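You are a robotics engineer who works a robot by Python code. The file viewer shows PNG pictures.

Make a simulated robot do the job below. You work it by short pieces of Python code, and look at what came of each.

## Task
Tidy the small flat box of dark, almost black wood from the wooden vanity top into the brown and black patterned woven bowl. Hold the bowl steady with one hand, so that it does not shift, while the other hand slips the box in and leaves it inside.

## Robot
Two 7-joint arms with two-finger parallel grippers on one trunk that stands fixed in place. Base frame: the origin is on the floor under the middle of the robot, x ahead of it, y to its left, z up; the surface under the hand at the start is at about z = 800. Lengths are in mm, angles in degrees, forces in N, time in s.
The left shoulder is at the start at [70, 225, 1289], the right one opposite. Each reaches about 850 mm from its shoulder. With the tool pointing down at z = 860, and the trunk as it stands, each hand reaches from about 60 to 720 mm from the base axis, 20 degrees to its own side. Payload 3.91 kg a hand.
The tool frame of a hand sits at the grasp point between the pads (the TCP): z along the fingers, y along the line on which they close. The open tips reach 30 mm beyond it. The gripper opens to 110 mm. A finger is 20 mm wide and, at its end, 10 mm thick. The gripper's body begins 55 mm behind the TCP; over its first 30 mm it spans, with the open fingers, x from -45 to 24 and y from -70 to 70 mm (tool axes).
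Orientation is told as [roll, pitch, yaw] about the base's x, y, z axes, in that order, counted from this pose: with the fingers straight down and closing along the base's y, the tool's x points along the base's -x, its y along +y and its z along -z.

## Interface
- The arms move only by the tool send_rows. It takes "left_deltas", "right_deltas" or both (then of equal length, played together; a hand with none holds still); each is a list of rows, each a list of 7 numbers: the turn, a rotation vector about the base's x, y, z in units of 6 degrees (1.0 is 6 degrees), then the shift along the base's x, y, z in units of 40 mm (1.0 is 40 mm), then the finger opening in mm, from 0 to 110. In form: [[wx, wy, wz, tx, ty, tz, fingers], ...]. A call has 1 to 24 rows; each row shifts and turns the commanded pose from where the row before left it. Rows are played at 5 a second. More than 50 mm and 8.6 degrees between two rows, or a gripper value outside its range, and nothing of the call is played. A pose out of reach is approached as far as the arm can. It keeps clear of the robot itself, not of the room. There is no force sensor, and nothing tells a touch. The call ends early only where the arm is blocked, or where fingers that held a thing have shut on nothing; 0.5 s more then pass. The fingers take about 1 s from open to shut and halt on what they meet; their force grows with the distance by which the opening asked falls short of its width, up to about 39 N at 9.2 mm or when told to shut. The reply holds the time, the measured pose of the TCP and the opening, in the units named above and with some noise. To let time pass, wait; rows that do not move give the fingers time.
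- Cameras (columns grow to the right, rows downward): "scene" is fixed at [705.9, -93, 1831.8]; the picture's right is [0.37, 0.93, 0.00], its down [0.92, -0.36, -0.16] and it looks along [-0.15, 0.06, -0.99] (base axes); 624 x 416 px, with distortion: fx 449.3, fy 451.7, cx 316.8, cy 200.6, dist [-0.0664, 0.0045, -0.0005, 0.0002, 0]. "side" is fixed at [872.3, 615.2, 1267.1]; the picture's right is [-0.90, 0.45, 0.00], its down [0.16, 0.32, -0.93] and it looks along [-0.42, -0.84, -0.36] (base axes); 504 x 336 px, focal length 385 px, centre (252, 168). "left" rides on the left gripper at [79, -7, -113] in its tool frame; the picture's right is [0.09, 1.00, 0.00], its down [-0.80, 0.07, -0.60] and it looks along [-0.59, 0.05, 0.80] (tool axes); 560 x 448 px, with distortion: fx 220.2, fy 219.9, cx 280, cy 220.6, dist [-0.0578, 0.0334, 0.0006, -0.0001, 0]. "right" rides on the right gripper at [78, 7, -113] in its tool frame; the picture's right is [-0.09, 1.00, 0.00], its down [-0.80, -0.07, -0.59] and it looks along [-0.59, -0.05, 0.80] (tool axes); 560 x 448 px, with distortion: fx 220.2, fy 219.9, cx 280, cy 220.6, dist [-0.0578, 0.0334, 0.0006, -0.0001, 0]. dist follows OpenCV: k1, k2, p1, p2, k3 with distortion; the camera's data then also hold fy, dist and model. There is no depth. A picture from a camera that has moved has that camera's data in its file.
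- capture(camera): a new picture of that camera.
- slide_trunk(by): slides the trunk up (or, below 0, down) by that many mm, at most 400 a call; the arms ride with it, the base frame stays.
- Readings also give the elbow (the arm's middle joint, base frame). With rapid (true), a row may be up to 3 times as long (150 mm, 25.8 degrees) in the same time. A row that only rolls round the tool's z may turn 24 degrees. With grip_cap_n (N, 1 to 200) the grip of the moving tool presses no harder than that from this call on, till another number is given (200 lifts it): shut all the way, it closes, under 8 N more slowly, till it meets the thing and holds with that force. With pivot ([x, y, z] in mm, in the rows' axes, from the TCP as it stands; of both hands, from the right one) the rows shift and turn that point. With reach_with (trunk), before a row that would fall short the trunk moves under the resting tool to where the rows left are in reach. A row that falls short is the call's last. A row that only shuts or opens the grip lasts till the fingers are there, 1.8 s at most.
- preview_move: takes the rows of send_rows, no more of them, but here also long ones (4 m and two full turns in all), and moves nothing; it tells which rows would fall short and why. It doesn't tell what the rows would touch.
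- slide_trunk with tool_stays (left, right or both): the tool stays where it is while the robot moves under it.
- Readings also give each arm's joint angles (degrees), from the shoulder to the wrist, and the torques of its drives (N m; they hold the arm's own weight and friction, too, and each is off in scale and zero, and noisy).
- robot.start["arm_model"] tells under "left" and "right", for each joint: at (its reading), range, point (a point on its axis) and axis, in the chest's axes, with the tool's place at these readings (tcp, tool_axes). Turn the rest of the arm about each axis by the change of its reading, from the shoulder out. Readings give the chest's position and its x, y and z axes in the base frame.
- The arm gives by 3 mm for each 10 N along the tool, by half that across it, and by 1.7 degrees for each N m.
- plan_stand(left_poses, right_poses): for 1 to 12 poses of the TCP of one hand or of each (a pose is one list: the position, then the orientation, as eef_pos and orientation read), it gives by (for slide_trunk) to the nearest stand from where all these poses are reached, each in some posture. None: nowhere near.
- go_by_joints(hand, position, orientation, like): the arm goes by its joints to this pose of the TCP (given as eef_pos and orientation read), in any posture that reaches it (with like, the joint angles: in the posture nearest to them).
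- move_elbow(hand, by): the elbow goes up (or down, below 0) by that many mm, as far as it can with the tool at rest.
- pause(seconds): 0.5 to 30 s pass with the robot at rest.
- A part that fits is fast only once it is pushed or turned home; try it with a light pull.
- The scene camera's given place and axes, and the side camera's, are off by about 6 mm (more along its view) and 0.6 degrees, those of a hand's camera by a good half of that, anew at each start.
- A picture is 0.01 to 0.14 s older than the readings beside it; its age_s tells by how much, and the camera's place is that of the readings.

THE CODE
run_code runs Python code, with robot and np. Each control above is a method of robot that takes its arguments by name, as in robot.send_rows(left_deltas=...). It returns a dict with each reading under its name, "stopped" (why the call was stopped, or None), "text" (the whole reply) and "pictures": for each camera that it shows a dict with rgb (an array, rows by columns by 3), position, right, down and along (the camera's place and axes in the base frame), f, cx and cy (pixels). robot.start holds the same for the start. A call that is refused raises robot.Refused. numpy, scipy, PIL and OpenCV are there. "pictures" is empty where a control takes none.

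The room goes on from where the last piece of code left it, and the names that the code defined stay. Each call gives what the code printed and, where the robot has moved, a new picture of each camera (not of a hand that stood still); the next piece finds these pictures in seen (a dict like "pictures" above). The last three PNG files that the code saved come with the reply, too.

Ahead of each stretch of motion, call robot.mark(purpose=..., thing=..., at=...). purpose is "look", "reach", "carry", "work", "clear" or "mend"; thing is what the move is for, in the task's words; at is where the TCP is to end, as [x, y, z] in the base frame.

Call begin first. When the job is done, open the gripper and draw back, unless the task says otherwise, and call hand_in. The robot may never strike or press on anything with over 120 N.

Request:
begin()

```text
The code runs in /workdir/runs/start0.
time_s: 0.0
left_eef_pos: [494.4, 133.9, 1187.4]
left_orientation: [0.0, 0.0, -0.1]
left_width: 110.1
left_joint angles: [129.2, 27.8, -113.7, 94.8, -83.7, 33.4, 151.7]
left_joint torques: [15.32, -0.67, 6.23, -2.98, -0.14, 0.01, -0.1]
left_elbow: [288.9, 347.0, 1455.8]
right_eef_pos: [499.5, -238.5, 1232.9]
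right_orientation: [0.1, 0.0, 0.0]
right_width: 109.9
right_joint angles: [-36.1, 146.1, 49.2, 92.9, -83.8, 41.7, 135.2]
right_joint torques: [16.94, 2.02, 6.69, -2.85, -0.08, -0.13, -0.33]
right_elbow: [232.2, -378.5, 1487.9]
trunk travel left (down, up): [-784.0, 156.0]
chest position: [5.1, -1.7, 1288.9]
chest axes: [[1.0, 0.0, -0.0043], [0.0, 1.0, 0.0004], [0.0043, -0.0004, 1.0]]
at 0 s; pictures: scene, right, left, side
```

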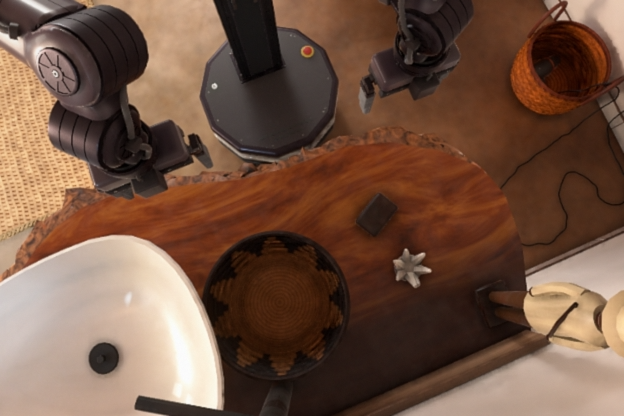

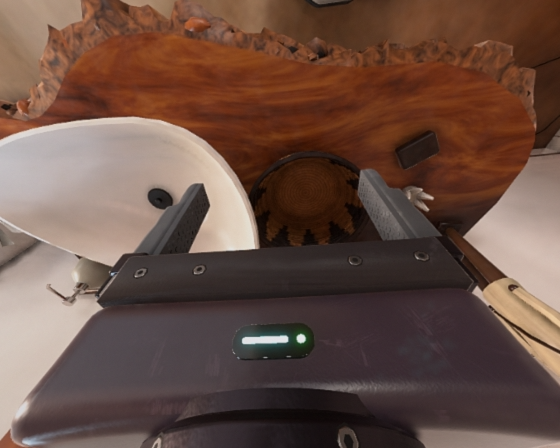

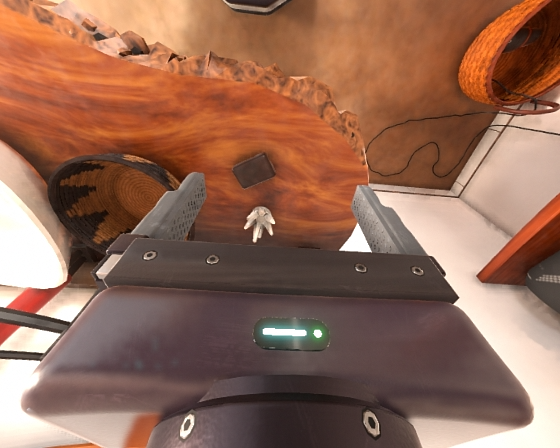

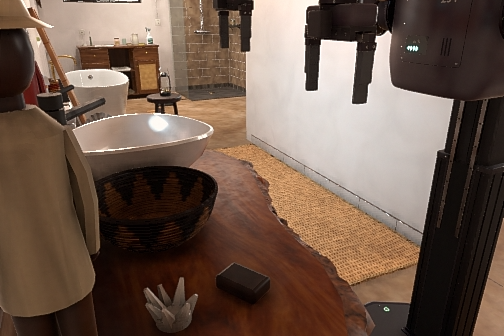

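```python
from PIL import Image
import cv2
P=robot.start['pictures']
for k,v in P.items():
    print(k,{a:b for a,b in v.items() if a!='rgb'})
print({k:v for k,v in robot.start.items() if k!='pictures'})
def crop(p,box,s,name,gamma=0.7):
    im=p['rgb'].astype(float)/255
    im=(im**gamma*255).astype(np.uint8)
    x0,y0,x1,y1=box
    c=cv2.resize(im[y0:y1,x0:x1],None,fx=s,fy=s,interpolation=cv2.INTER_CUBIC)
    Image.fromarray(c).save(name)
crop(P['scene'],(180,170,460,416),4,'a.png')
crop(P['side'],(60,130,320,336),4,'b.png')
crop(P['left'],(30,120,330,270),4,'c.png')
```

```text
scene {'position': array([ 705.9,  -93. , 1831.8]), 'right': array([0.3681, 0.9298, 0.    ]), 'down': array([ 0.9177, -0.3633, -0.1606]), 'along': array([-0.1493,  0.0591, -0.987 ]), 'f': 449.3, 'cx': 316.8, 'cy': 200.6, 'fy': 451.7, 'dist': array([-0.0664,  0.0045, -0.0005,  0.0002,  0.    ]), 'model': 'radial', 'age_s': 0.022}
right {'position': array([ 420.7, -232.1, 1347.9]), 'right': array([0.0874, 0.9961, 0.0016]), 'down': array([ 0.8015, -0.0713,  0.5938]), 'along': array([ 0.5916, -0.0506, -0.8046]), 'f': 220.2, 'cx': 280.0, 'cy': 220.6, 'fy': 219.9, 'dist': array([-0.0578,  0.0334,  0.0006, -0.0001,  0.    ]), 'model': 'radial', 'age_s': 0.035}
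left {'position': array([ 415. ,  127.7, 1299.3]), 'right': array([-8.750e-02,  9.962e-01,  9.000e-04]), 'down': array([0.8012, 0.0699, 0.5944]), 'along': array([ 0.5921,  0.0527, -0.8042]), 'f': 220.2, 'cx': 280.0, 'cy': 220.6, 'fy': 219.9, 'dist': array([-0.0578,  0.0334,  0.0006, -0.0001,  0.    ]), 'model': 'radial', 'age_s': 0.03}
side {'position': array([ 872.3,  615.2, 1267.1]), 'right': array([-0.8952,  0.4458,  0.    ]), 'down': array([ 0.1602,  0.3218, -0.9332]), 'along': array([-0.416 , -0.8353, -0.3595]), 'f': 385.3, 'cx': 252.0, 'cy': 168.0, 'age_s': 0.034}
{'stopped': None, 'text': 'time_s: 0.0\nleft_eef_pos: [494.4, 133.9, 1187.4]\nleft_orientation: [0.0, 0.0, -0.1]\nleft_width: 110.1\nleft_joint angles: [129.2, 27.8, -113.7, 94.8, -83.7, 33.4, 151.7]\nleft_joint torques: [15.32, -0.67, 6.23, -2.98, -0.14, 0.01, -0.1]\nleft_elbow: [288.9, 347.0, 1455.8]\nright_eef_pos: [499.5, -238.5, 1232.9]\nright_orientation: [0.1, 0.0, 0.0]\nright_width: 109.9\nright_joint angles: [-36.1, 146.1, 49.2, 92.9, -83.8, 41.7, 135.2]\nright_joint torques: [16.94, 2.02, 6.69, -2.85, -0.08, -0.13, -0.33]\nright_elbow: [232.2, -378.5, 1487.9]\ntrunk travel left (down, up): [-784.0, 156.0]\nchest position: [5.1, -1.7, 1288.9]\nchest axes: [[1.0, 0.0, -0.0043], [0.0, 1.0, 0.0004], [0.0043, -0.0004, 1.0]]', 'time_s': 0.0, 'left_eef_pos': [494.4, 133.9, 1187.4], 'left_orientation': [0.0, 0.0, -0.1], 'left_width': 110.1, 'left_joint angles': [129.2, 27.8, -113.7, 94.8, -83.7, 33.4, 151.7], 'left_joint torques': [15.32, -0.67, 6.23, -2.98, -0.14, 0.01, -0.1], 'left_elbow': [288.9, 347.0, 1455.8], 'right_eef_pos': [499.5, -238.5, 1232.9], 'right_orientation': [0.1, 0.0, 0.0], 'right_width': 109.9, 'right_joint angles': [-36.1, 146.1, 49.2, 92.9, -83.8, 41.7, 135.2], 'right_joint torques':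 [16.94, 2.02, 6.69, -2.85, -0.08, -0.13, -0.33], 'right_elbow': [232.2, -378.5, 1487.9], 'trunk travel left (down, up)': [-784.0, 156.0], 'chest position': [5.1, -1.7, 1288.9], 'chest axes': [[1.0, 0.0, -0.0043], [0.0, 1.0, 0.0004], [0.0043, -0.0004, 1.0]], 'arm_model': {'left': {'at': [129.2, 27.78, -113.73, 94.84, -83.75, 33.45, 151.67], 'range': [[-66.0, 170.0], [-23.0, 147.0], [-147.0, 147.0], [2.0, 144.0], [-84.0, 84.0], [-115.0, 115.0], [-172.0, 172.0]], 'point': [[64.5, 155.5, 0.4], [64.5, 225.5, 0.4], [126.0, 267.5, 51.0], [281.2, 349.2, 168.2], [445.5, 115.9, 154.6], [482.4, 135.5, 92.3], [482.8, 135.5, 37.3]], 'axis': [[0.0, -1.0, 0.0004], [-0.6353, 0.0003, 0.7722], [-0.6833, -0.4662, -0.5619], [0.4368, 0.3557, -0.8262], [-0.7302, -0.3963, -0.5566], [-0.4747, 0.8801, -0.0038], [-0.0076, 0.0003, 1.0]], 'slides': [False, False, False, False, False, False, False], 'tcp': [483.8, 135.4, -97.7], 'tool_axes': [[-1.0, -0.0001, -0.0076], [-0.0001, 1.0, -0.0003], [0.0076, -0.0003, -1.0]]}, 'right': {'at': [-36.12, 146.08, 49.25, 92.86, -83.82, 41.73, 135.24], 'range': [[-66.0, 170.0], [-23.0, 147.0], [-147.0, 147.0], [2.0, 144.0], [-84.0, 84.0], [-115.0, 115.0], [-172.0, 172.0]], 'point': [[64.5, -154.5, 0.5], [64.5, -224.5, 0.6], [108.2, -274.7, 61.1], [225.9, -379.3, 201.5], [450.5, -202.9, 193.9], [486.5, -238.1, 138.3], [486.9, -238.0, 83.3]], 'axis': [[0.0, -1.0, 0.0004], [-0.8103, 0.0002, 0.586], [0.4862, -0.5578, 0.6726], [-0.4004, 0.5419, 0.7389], [0.5244, -0.5258, 0.6698], [0.704, 0.7102, 0.0063], [0.0084, 0.0006, -1.0]], 'slides': [False, False, False, False, False, False, False], 'tcp': [488.1, -238.0, -51.7], 'tool_axes': [[-1.0, -0.0001, -0.0084], [-0.0001, 1.0, 0.0006], [0.0084, 0.0006, -1.0]]}}}
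at 0 s; pictures: a.png, b.png, c.png
```

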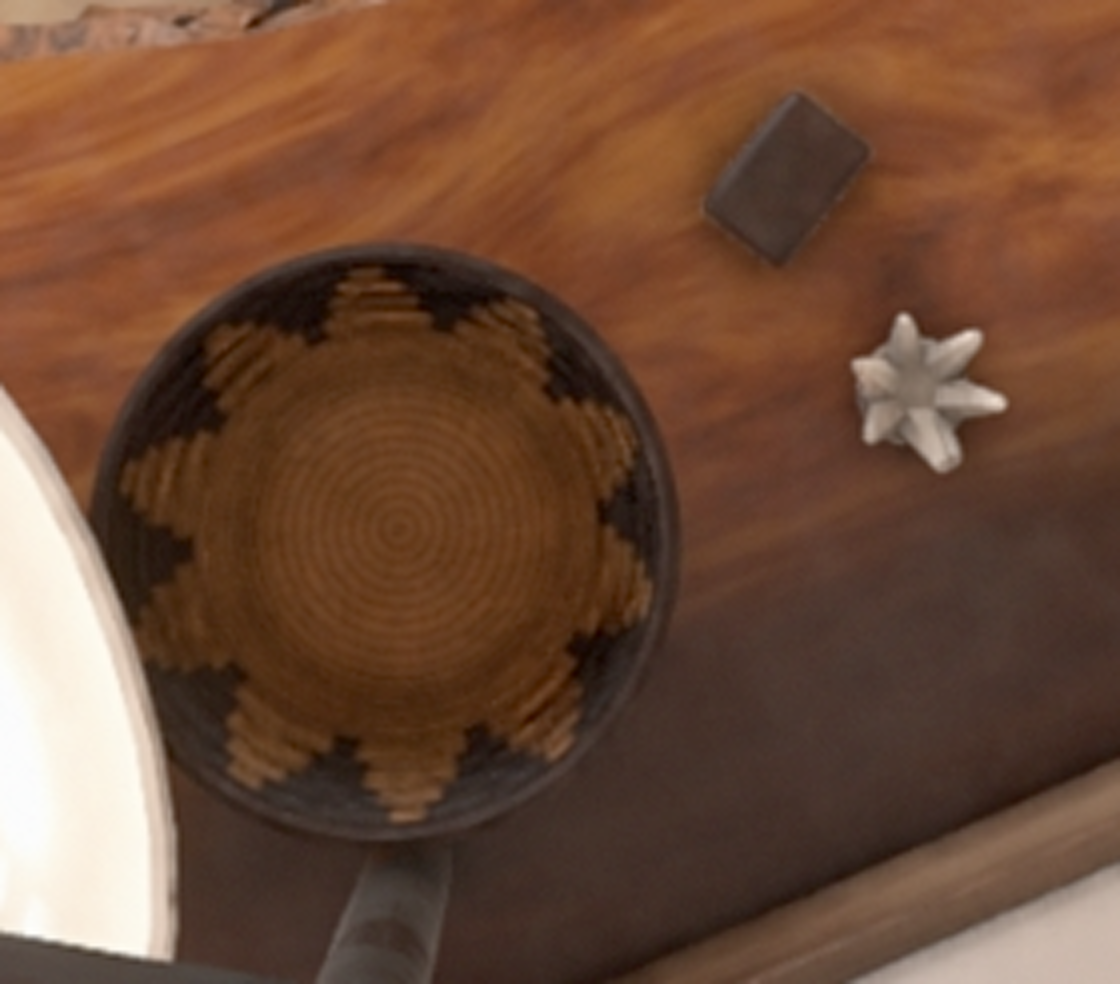

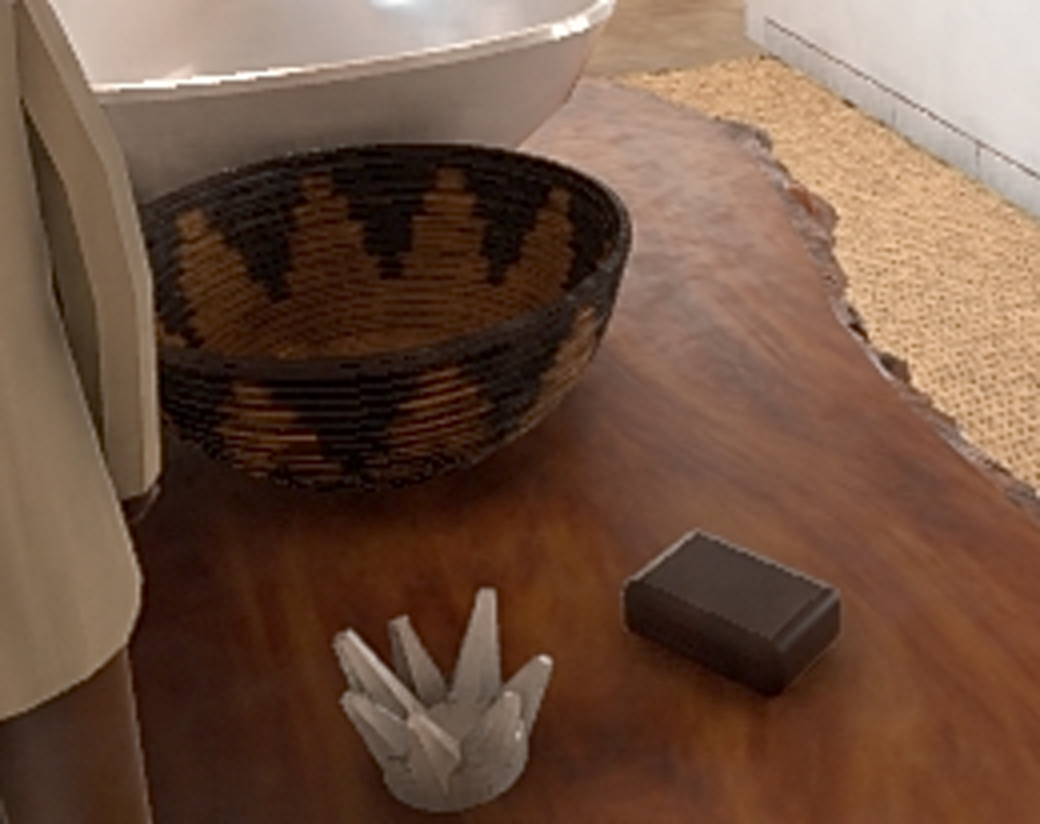

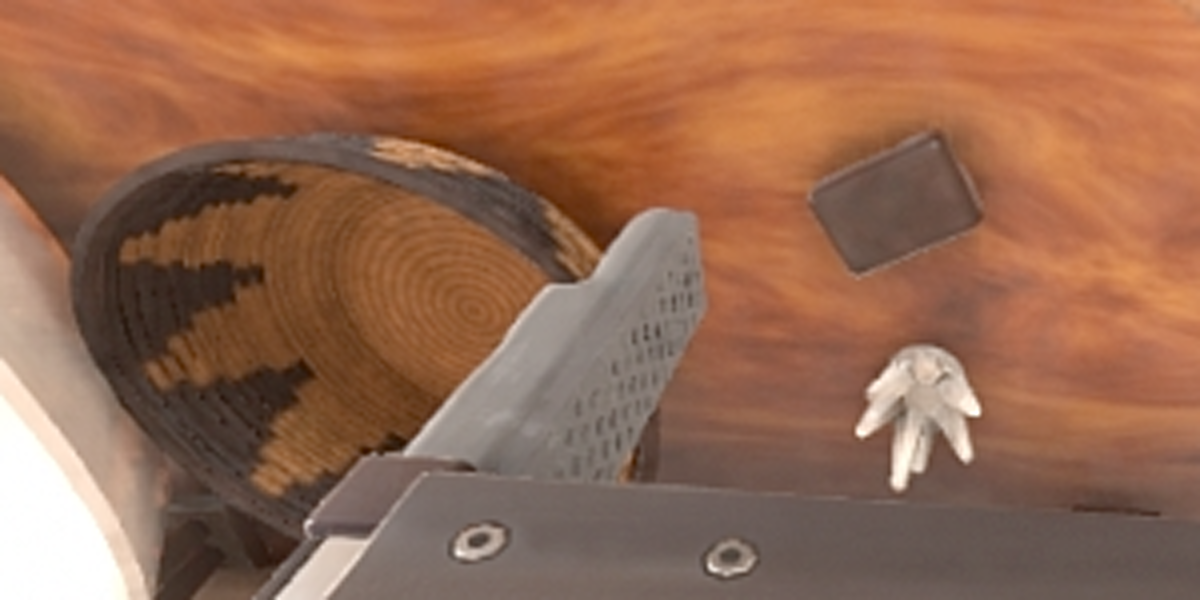

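```python
from scipy.optimize import least_squares
from scipy.spatial.transform import Rotation as Rot
def KD(p):
    K=np.array([[p['f'],0,p['cx']],[0,p.get('fy',p['f']),p['cy']],[0,0,1.]])
    D=np.array(p.get('dist',np.zeros(5)),float)
    return K,D
def RM(p): return np.array([p['right'],p['down'],p['along']],float)
def ray(p,u,v):
    K,D=KD(p)
    n=cv2.undistortPointsIter(np.array([[[u,v]]],float),K,D,None,None,(3,100,1e-9))[0,0]
    d=RM(p).T@np.array([n[0],n[1],1.]); return np.array(p['position'],float),d/np.linalg.norm(d)
def onz(p,u,v,z):
    o,d=ray(p,u,v); return o+d*(z-o[2])/d[2]
def proj(p,X):
    K,D=KD(p); X=np.atleast_2d(X).astype(float)
    c=(X-p['position'])@RM(p).T
    return cv2.projectPoints(c,np.zeros(3),np.zeros(3),K,D)[0][:,0]
def tri(obs):
    A=np.zeros((3,3));b=np.zeros(3)
    for p,u,v in obs:
        o,d=ray(p,u,v);M=np.eye(3)-np.outer(d,d);A+=M;b+=M@o
    X=np.linalg.solve(A,b)
    return X,[np.round(proj(p,X)[0]-[u,v],1) for p,u,v in obs]
def cc(x,y,x0,y0,s): return ((x+.5)/s-.5+x0,(y+.5)/s-.5+y0)
S=lambda x,y:(P['scene'],*cc(x,y,180,170,4))
D_=lambda x,y:(P['side'],*cc(x,y,60,130,4))
L=lambda x,y:(P['left'],*cc(x,y,30,120,4))
for o in [[S(800,90),D_(836,590),L(935,130)],[S(872,150),D_(775,645),L(985,215)],[S(778,268),D_(624,583),L(857,277)],[S(703,208),D_(697,532),L(808,192)]]:
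    print(tri(o), tri(o[:2])[0], tri(o[1:])[0])
print('bowl centre',tri([S(400,530),L(470,308)]))
crop(P['right'],(230,110,460,260),5,'a.png')
crop(P['side'],(200,245,290,315),10,'b.png')
crop(P['left'],(220,140,290,200),14,'c.png')
```

```text
(array([584.69428253, 106.25875235, 826.82414774]), [array([-1. , -1.3]), array([0.1, 1. ]), array([-0.1,  1.7])]) [587.33770242 107.24215234 830.21290344] [582.38062583 105.10769799 826.65495515]
(array([630.60795082, 133.59398901, 830.77346209]), [array([ 0.2, -2.4]), array([-0.4,  1.8]), array([-1.7,  1.5])]) [632.50715118 131.76224799 833.12360488] [627.84622224 135.40724642 833.40654565]
(array([673.69174435,  60.19260221, 829.82684562]), [array([ 1.1, -2. ]), array([-1.8,  0.9]), array([-1.5, -0.1])]) [673.23153937  57.47151297 829.02577455] [671.60269129  64.21728474 833.67036183]
(array([625.31980667,  33.1007847 , 824.82497853]), [array([ 0.2, -2.3]), array([-1.7,  1.1]), array([-1. ,  0.6])]) [625.96023881  31.92099012 825.90621026] [622.59982229  35.82241518 827.98031335]
bowl centre (array([ 732.65605607, -194.37514221,  803.36384685]), [array([-0.4, -0.1]), array([0.3, 0.2])])
at 0 s; pictures: a.png, b.png, c.png
```

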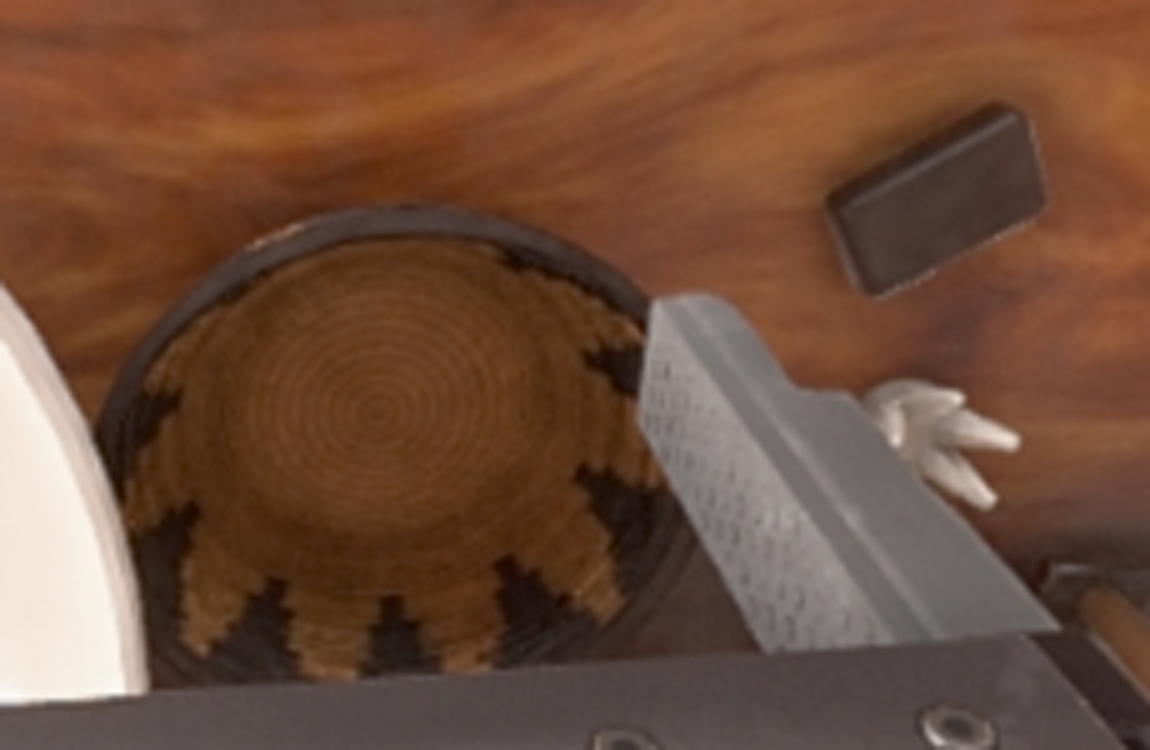

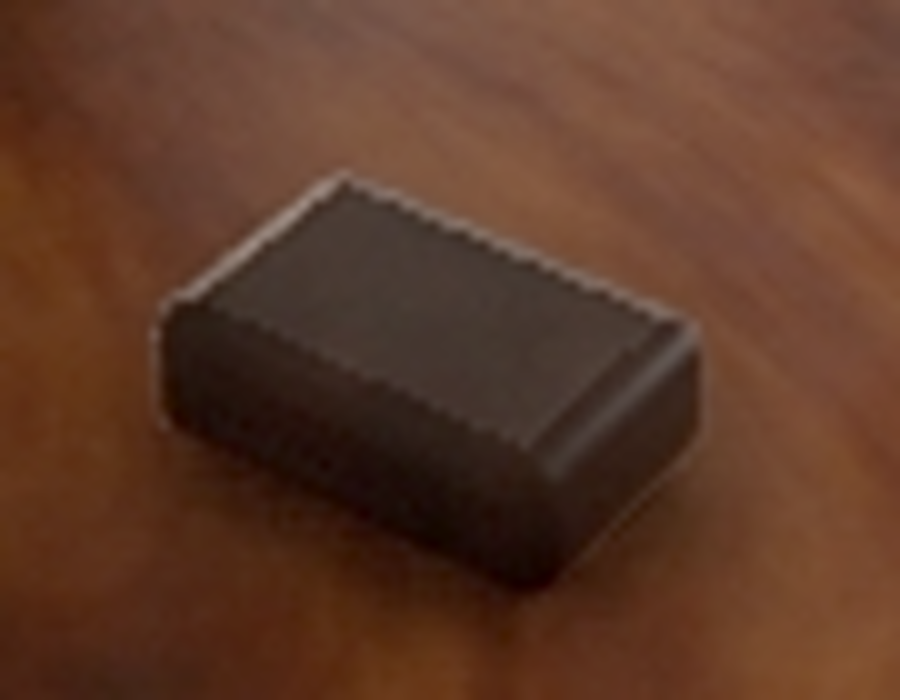

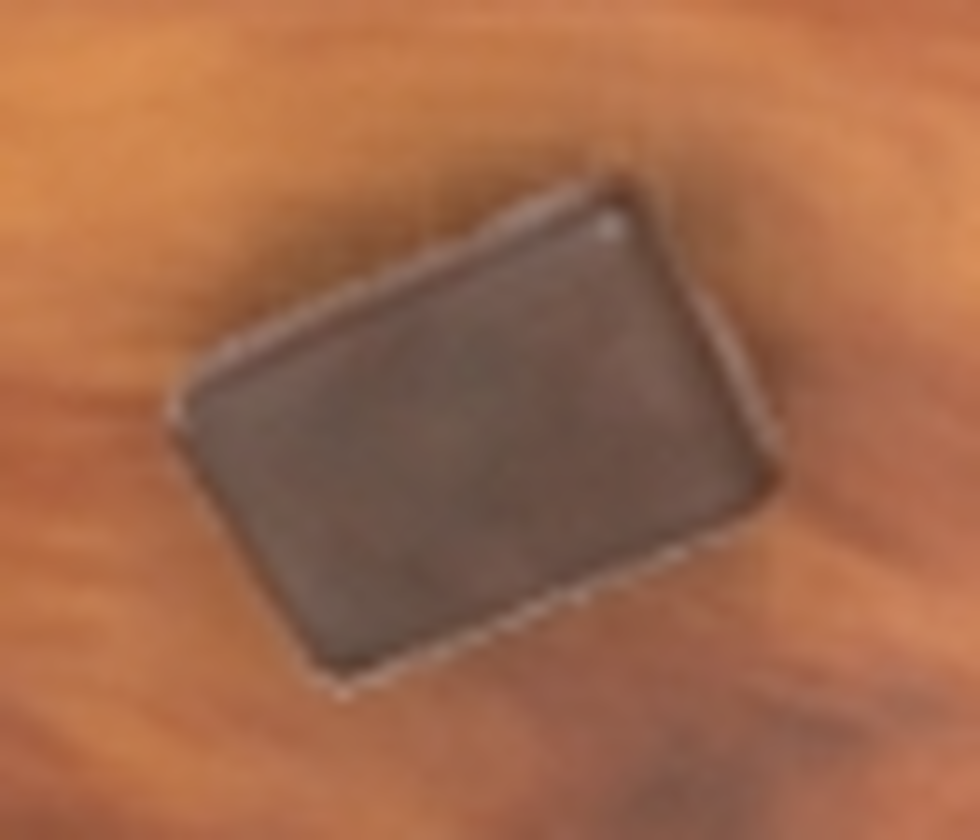

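```python
R_=lambda x,y:(P['right'],*cc(x,y,230,110,5))
print('bowl centre',tri([S(400,530),L(470,308),R_(380,412)]), tri([L(470,308),R_(380,412)]))
rim=[S(380,243),S(500,265),S(600,335),S(660,430),S(682,540),S(660,655),S(590,755),S(480,825),S(380,840),S(270,820),S(180,765),S(95,490),S(140,385),S(240,285),
     D_(150,200),D_(250,160),D_(400,142),D_(520,152),D_(600,183),D_(632,230),
     L(72,290),L(95,210),L(200,145),L(110,390),L(200,480),
     R_(400,205),R_(540,230),R_(640,295),R_(110,410),R_(180,305)]
def rimres(q,pts):
    t=np.linspace(0,2*np.pi,1500)
    X=np.c_[q[0]+q[3]*np.cos(t),q[1]+q[3]*np.sin(t),np.full_like(t,q[2])]
    out=[]
    for p,u,v in pts:
        uv=proj(p,X); d=np.linalg.norm(uv-[u,v],axis=1); i=d.argmin()
        inside=cv2.pointPolygonTest(uv.astype(np.float32),(float(u),float(v)),True)
        dist=np.linalg.norm(X[i]-p['position'])
        out.append(-inside*dist/p['f']-5)
    return np.array(out)
r=least_squares(rimres,[733,-194,910,148],args=(rim,),diff_step=1e-3)
print(r.x,np.round(r.fun,1))
for k in ['scene','side','right']:
    im=P[k]['rgb']
    crop(P[k],(0,0,im.shape[1],im.shape[0]),2.5,k+'.png',0.6)
```

```text
bowl centre (array([ 729.82145253, -190.63580888,  806.45970332]), [array([ 0.6, -1.9]), array([ 0.9, -0. ]), array([-1.5,  1.3])]) (array([ 722.53957146, -186.80824049,  815.60768359]), [array([-0. , -0.6]), array([0.1, 0.5])])
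[ 728.96954278 -190.24010334  910.60964024  144.60963634] [-4.1 -3.8 -3.3 -2.2 -0.6  0.5 -0.5  0.3 -0.3  1.4  3.3 -0.3 -3.6 -4.1
 -0.9  2.1  1.2  1.4  2.5  4.   0.1 -2.2  0.4  1.2 -0.8  6.7  5.1  3.8
 -3.8  0. ]
at 0 s; pictures: scene.png, side.png, right.png
```

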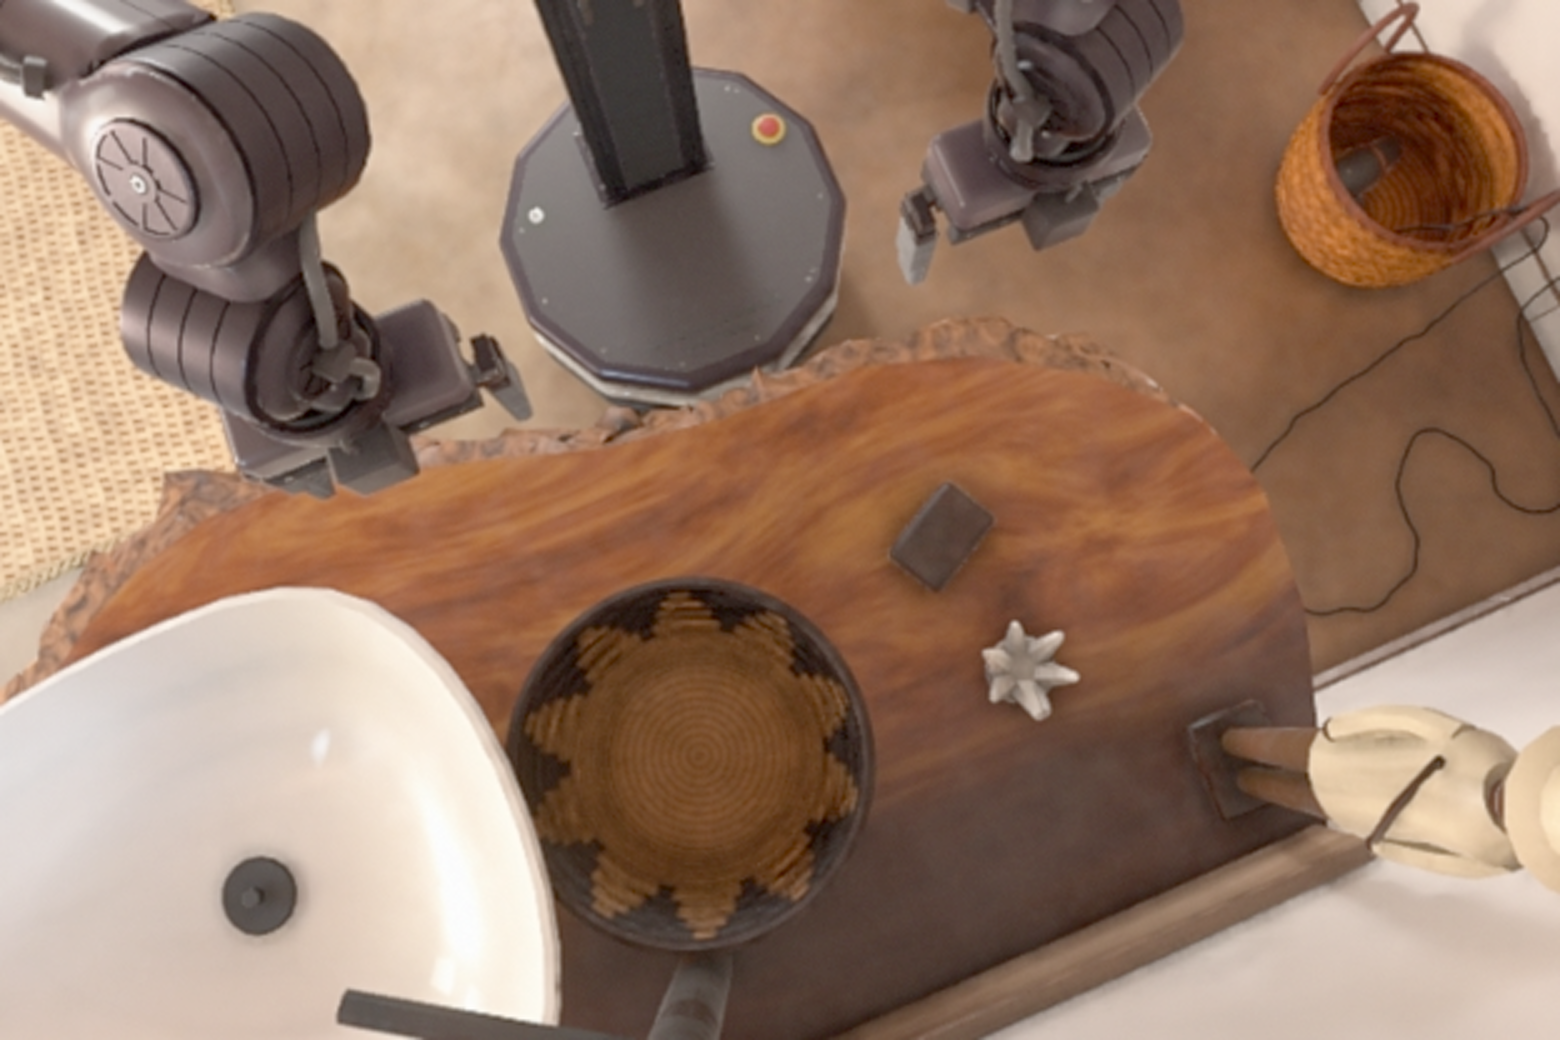

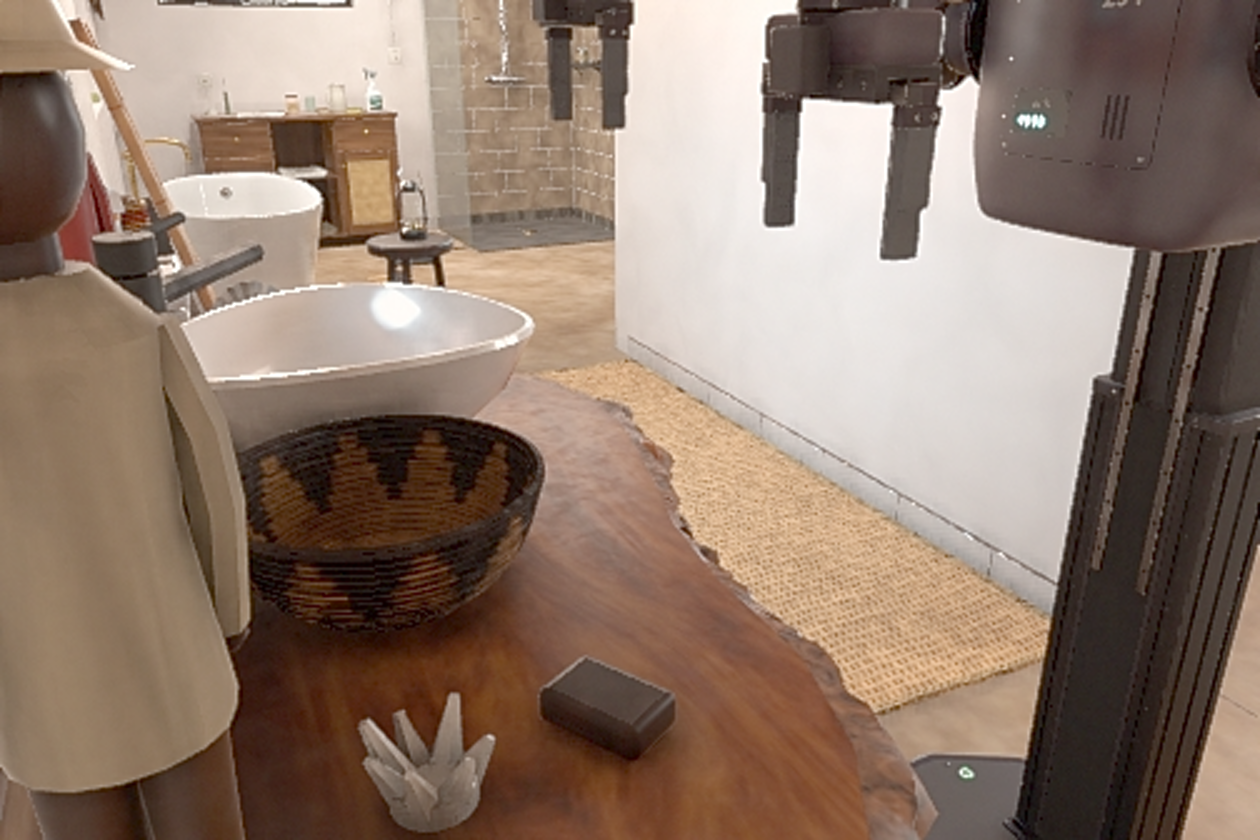

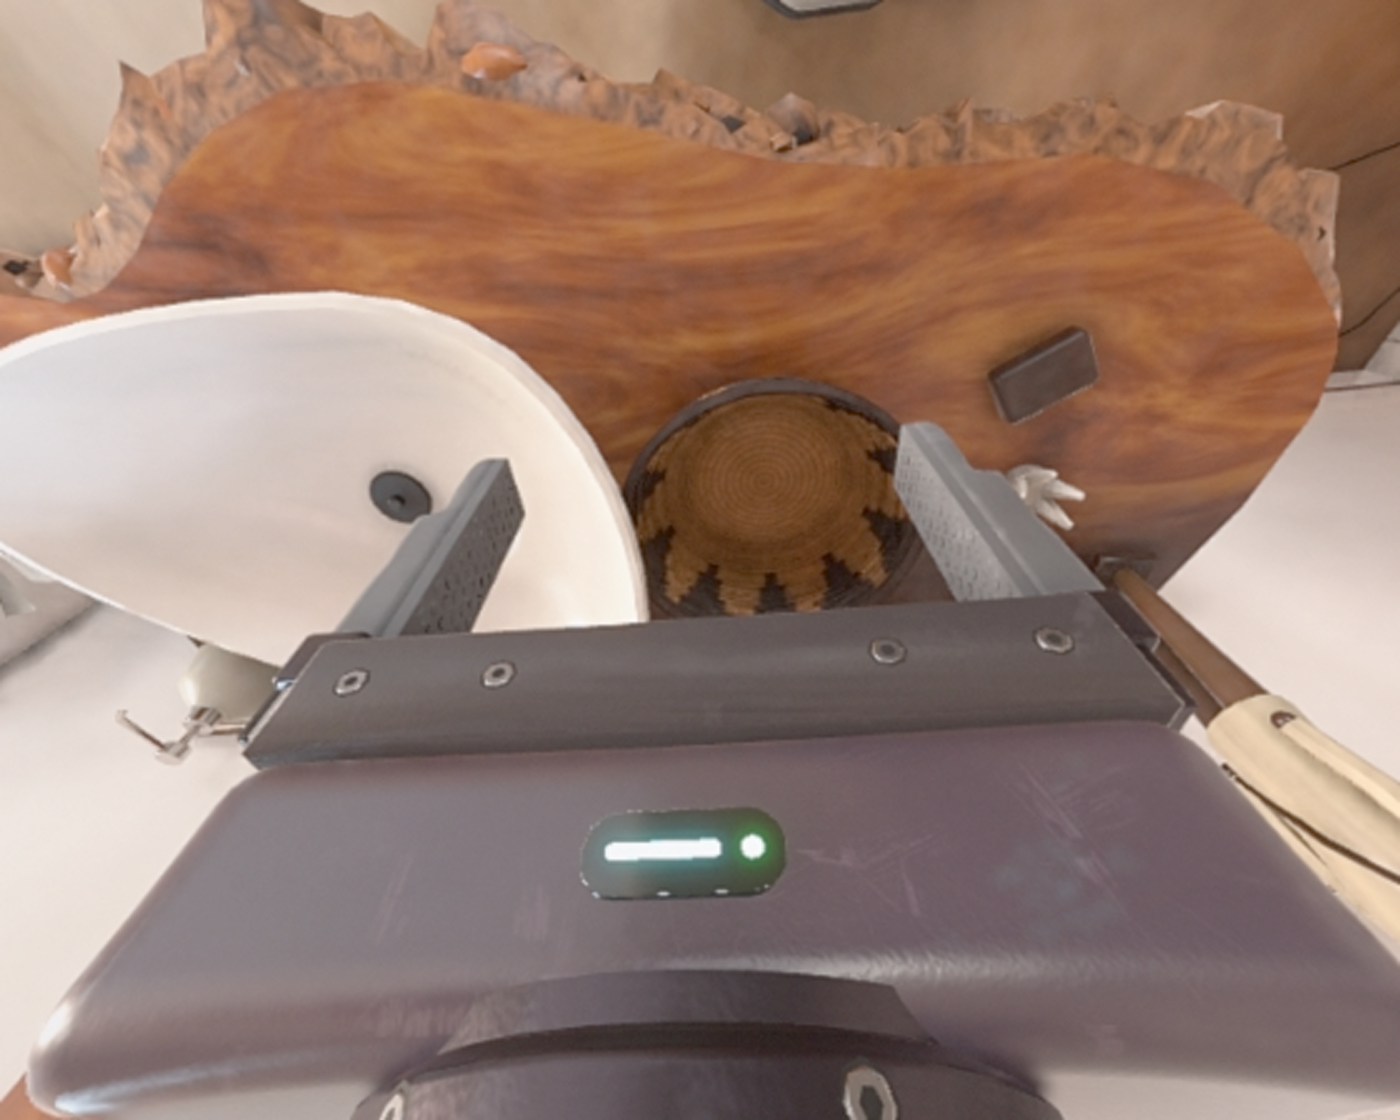

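```python
F=lambda k,x,y:(P[k],*cc(x,y,0,0,2.5))
# sink rim: find z where scene and right outlines agree
sc=[(100,645),(200,603),(290,586),(370,600),(440,660),(500,745),(540,840),(560,950)]
rt=[(100,318),(230,295),(330,290),(420,303),(510,352),(580,425),(625,500),(648,590)]
for z in [940,950,960,970,980,990]:
    a=np.array([onz(*F('scene',*p),z) for p in sc]); b=np.array([onz(*F('right',*p),z) for p in rt])
    print(z,np.round(proj(P['side'],a)*2.5).tolist())
z=970
print(np.round([onz(*F('scene',*p),z) for p in sc]))
print(np.round([onz(*F('right',*p),z) for p in rt]))
print('tap tip',tri([F('scene',342,1008),F('side',260,252)]))
print('ornament tips',tri([S(905,315),D_(487,590)]),tri([S(978,333),D_(545,660)]),tri([S(945,468),D_(345,635)]))
print('statue base',onz(*F('scene',1190,730),800),onz(*F('scene',1225,818),800),onz(*F('scene',1260,703),800))
# draw tool frame boxes on the images
def toolR(o): return Rot.from_euler('xyz',o,degrees=True).as_matrix()@np.diag([-1,1,-1.])
def draw(p,box,s,name,segs,gamma=0.6):
    im=((p['rgb']/255.)**gamma*255).astype(np.uint8)
    x0,y0,x1,y1=box
    c=cv2.resize(im[y0:y1,x0:x1],None,fx=s,fy=s,interpolation=cv2.INTER_CUBIC)
    for X,col in segs:
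        uv=(proj(p,X)-[x0,y0]+.5)*s-.5
        if len(uv)==1: cv2.circle(c,tuple(int(v) for v in uv[0]),4,col,-1)
        else: cv2.polylines(c,[np.round(uv).astype(np.int32)],False,col,1,cv2.LINE_AA)
    Image.fromarray(c).save(name)
def handsegs(pos,ori,w=110):
    R=toolR(ori);T=lambda X:np.array(pos)+np.atleast_2d(X)@R.T
    s=[]
    for z in (-55,-85):
        s.append((T([[-45,-70,z],[24,-70,z],[24,70,z],[-45,70,z],[-45,-70,z]]),(0,255,0)))
    for sg in (1,-1):
        s.append((T([[-10,sg*w/2,30],[10,sg*w/2,30],[10,sg*(w/2+10),30],[-10,sg*(w/2+10),30],[-10,sg*w/2,30]]),(255,255,0)))
    s.append((T([[79,0,-113]]),(255,0,0)))
    s.append((T([[0,0,0],[0,0,-190]]),(0,255,255)))
    return s
st=robot.start
segs=handsegs(st['left_eef_pos'],st['left_orientation'])+handsegs(st['right_eef_pos'],st['right_orientation'])
draw(P['side'],(200,0,450,120),5,'a.png',segs)
draw(P['scene'],(330,0,490,130),7,'b.png',segs)
draw(P['scene'],(30,60,230,220),6,'c.png',segs)
```

```text
940 [[492.0, 308.0], [516.0, 324.0], [527.0, 340.0], [516.0, 356.0], [471.0, 374.0], [403.0, 391.0], [325.0, 404.0], [234.0, 413.0]]
950 [[491.0, 302.0], [515.0, 317.0], [526.0, 333.0], [515.0, 349.0], [470.0, 366.0], [403.0, 382.0], [324.0, 395.0], [234.0, 404.0]]
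960 [[491.0, 296.0], [514.0, 311.0], [525.0, 326.0], [514.0, 341.0], [469.0, 358.0], [402.0, 374.0], [324.0, 386.0], [234.0, 394.0]]
970 [[490.0, 290.0], [513.0, 304.0], [523.0, 319.0], [513.0, 334.0], [468.0, 350.0], [401.0, 365.0], [324.0, 377.0], [235.0, 385.0]]
980 [[489.0, 283.0], [512.0, 297.0], [522.0, 311.0], [512.0, 326.0], [467.0, 341.0], [401.0, 356.0], [324.0, 368.0], [235.0, 376.0]]
990 [[488.0, 277.0], [511.0, 290.0], [521.0, 304.0], [511.0, 318.0], [466.0, 333.0], [400.0, 347.0], [323.0, 359.0], [235.0, 366.0]]
[[ 481. -587.  970.]
 [ 479. -501.  970.]
 [ 493. -430.  970.]
 [ 526. -374.  970.]
 [ 589. -338.  970.]
 [ 666. -316.  970.]
 [ 743. -311.  970.]
 [ 823. -324.  970.]]
[[ 473. -631.  970.]
 [ 466. -540.  970.]
 [ 469. -475.  970.]
 [ 482. -420.  970.]
 [ 518. -370.  970.]
 [ 575. -334.  970.]
 [ 641. -312.  970.]
 [ 736. -307.  970.]]
tap tip (array([ 782.81076668, -441.62702556, 1074.08746945]), [array([-0.8, -6.1]), array([-4. , -0.4])])
ornament tips (array([734.62931686, 100.41389535, 877.01903366]), [array([0.7, 4.1]), array([ 5.4, -0.9])]) (array([741.51726421, 138.94238893, 869.48070503]), [array([-0.5, -4. ]), array([-5.5,  0.8])]) (array([803.80137417,  92.46044096, 871.13384073]), [array([-0.5, -2. ]), array([-2.8,  0.3])])
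statue base [877.50083254 228.23695651 800.        ] [960.95970099 225.98425769 800.        ] [880.03910441 298.72956533 800.        ]
at 0 s; pictures: a.png, b.png, c.png
```

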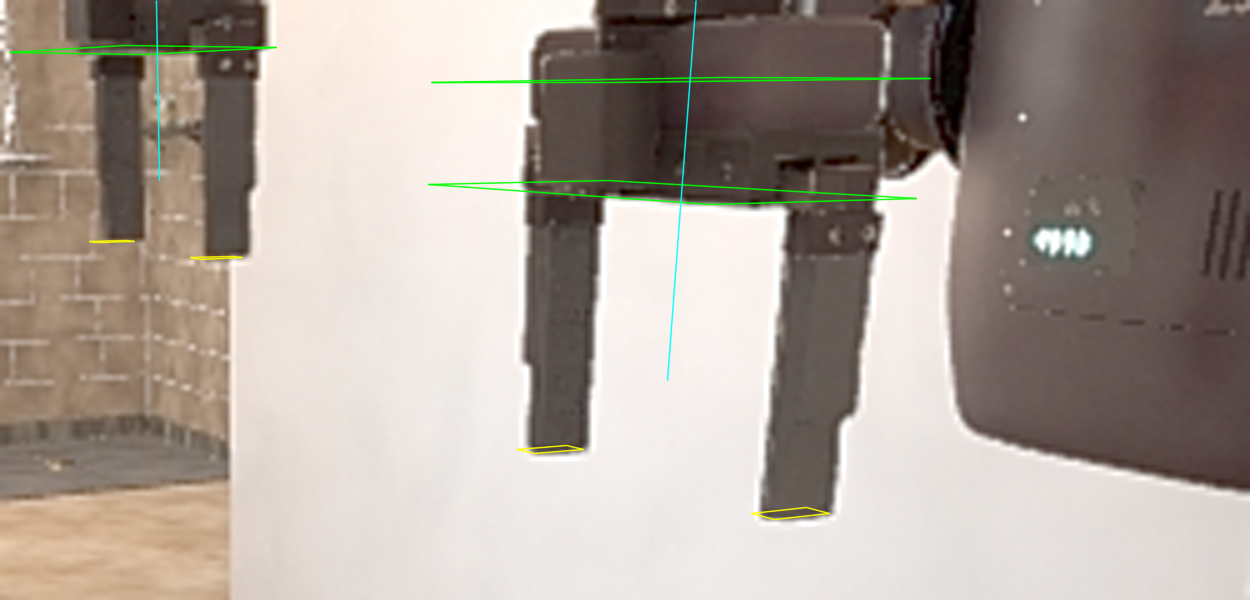

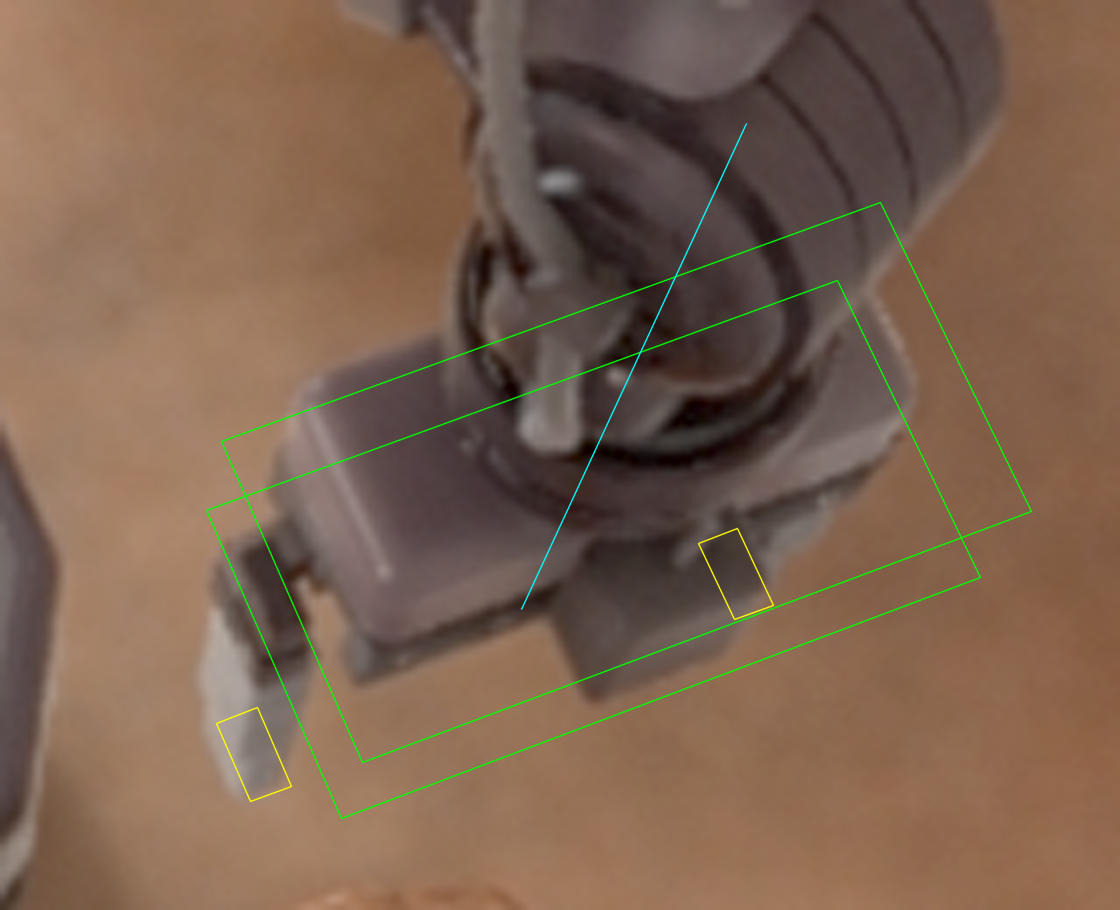

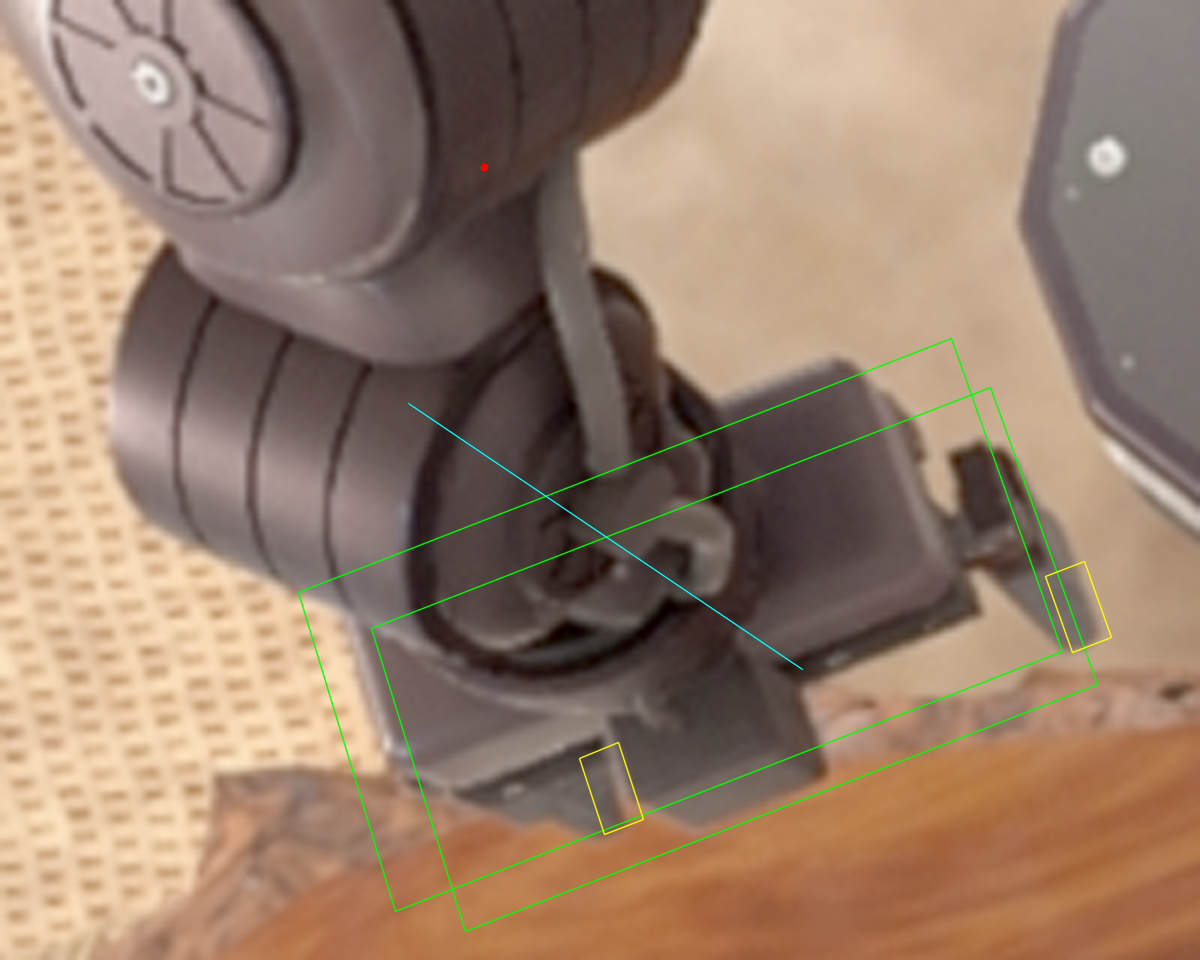

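```python
AM=st['arm_model']
CH=np.array(st['chest position']);CA=np.array(st['chest axes']).T
def fk(h,q,dz=0):
    m=AM[h];R=np.eye(3);t=np.zeros(3);pts=[];axs=[]
    for i in range(7):
        p=np.array(m['point'][i]);a=np.array(m['axis'][i]);a=a/np.linalg.norm(a)
        pts.append(R@p+t);axs.append(R@a)
        Ri=Rot.from_rotvec(a*np.radians(q[i]-m['at'][i])).as_matrix()
        t=R@(p-Ri@p)+t;R=R@Ri
    tcp=R@np.array(m['tcp'])+t;TR=R@np.array(m['tool_axes']).T
    o=CH+[0,0,dz]
    return CA@tcp+o,CA@TR,np.array(pts)@CA.T+o,np.array(axs)@CA.T
def ik(h,pos,R,dz,q0,marg=3):
    rg=np.array(AM[h]['range'])
    def f(q):
        p,T,_,_=fk(h,q,dz)
        return np.r_[p-pos,200*Rot.from_matrix(T@R.T).as_rotvec(),0.002*(q-q0)]
    r=least_squares(f,np.clip(q0,rg[:,0]+marg+.1,rg[:,1]-marg-.1),bounds=(rg[:,0]+marg,rg[:,1]-marg),max_nfev=80)
    return r.x,np.linalg.norm(r.fun[:6])
print(fk('left',st['left_joint angles'])[0])
def ori(R): return Rot.from_matrix(R@np.diag([-1,1,-1.])).as_euler('xyz',degrees=True)
for pos in ([729,-190,835],[712,-172,835],[700,-165,835],[690,-158,840]):
    for tilt in (15,20,25,30,35,40):
        try:
            r=robot.plan_stand(left_poses=[pos+[0,-tilt,-35]])
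            print(pos,tilt,r['text'][:200])
        except robot.Refused as e: print(pos,tilt,'ref',e)
```

```text
[ 488.93480066  133.60711542 1189.44417517]
[729, -190, 835] 15 by: None
[729, -190, 835] 20 by: None
[729, -190, 835] 25 by: None
[729, -190, 835] 30 by: None
[729, -190, 835] 35 by: None
[729, -190, 835] 40 by: None
[712, -172, 835] 15 by: None
[712, -172, 835] 20 by: None
[712, -172, 835] 25 by: None
[712, -172, 835] 30 by: None
[712, -172, 835] 35 by: None
[712, -172, 835] 40 by: None
[700, -165, 835] 15 by: None
[700, -165, 835] 20 by: None
[700, -165, 835] 25 by: None
[700, -165, 835] 30 by: None
[700, -165, 835] 35 by: None
[700, -165, 835] 40 by: -300.0
[690, -158, 840] 15 by: None
[690, -158, 840] 20 by: None
[690, -158, 840] 25 by: None
[690, -158, 840] 30 by: None
[690, -158, 840] 35 by: -300.0
[690, -158, 840] 40 by: -300.0
at 0 s; pictures: scene, side
```

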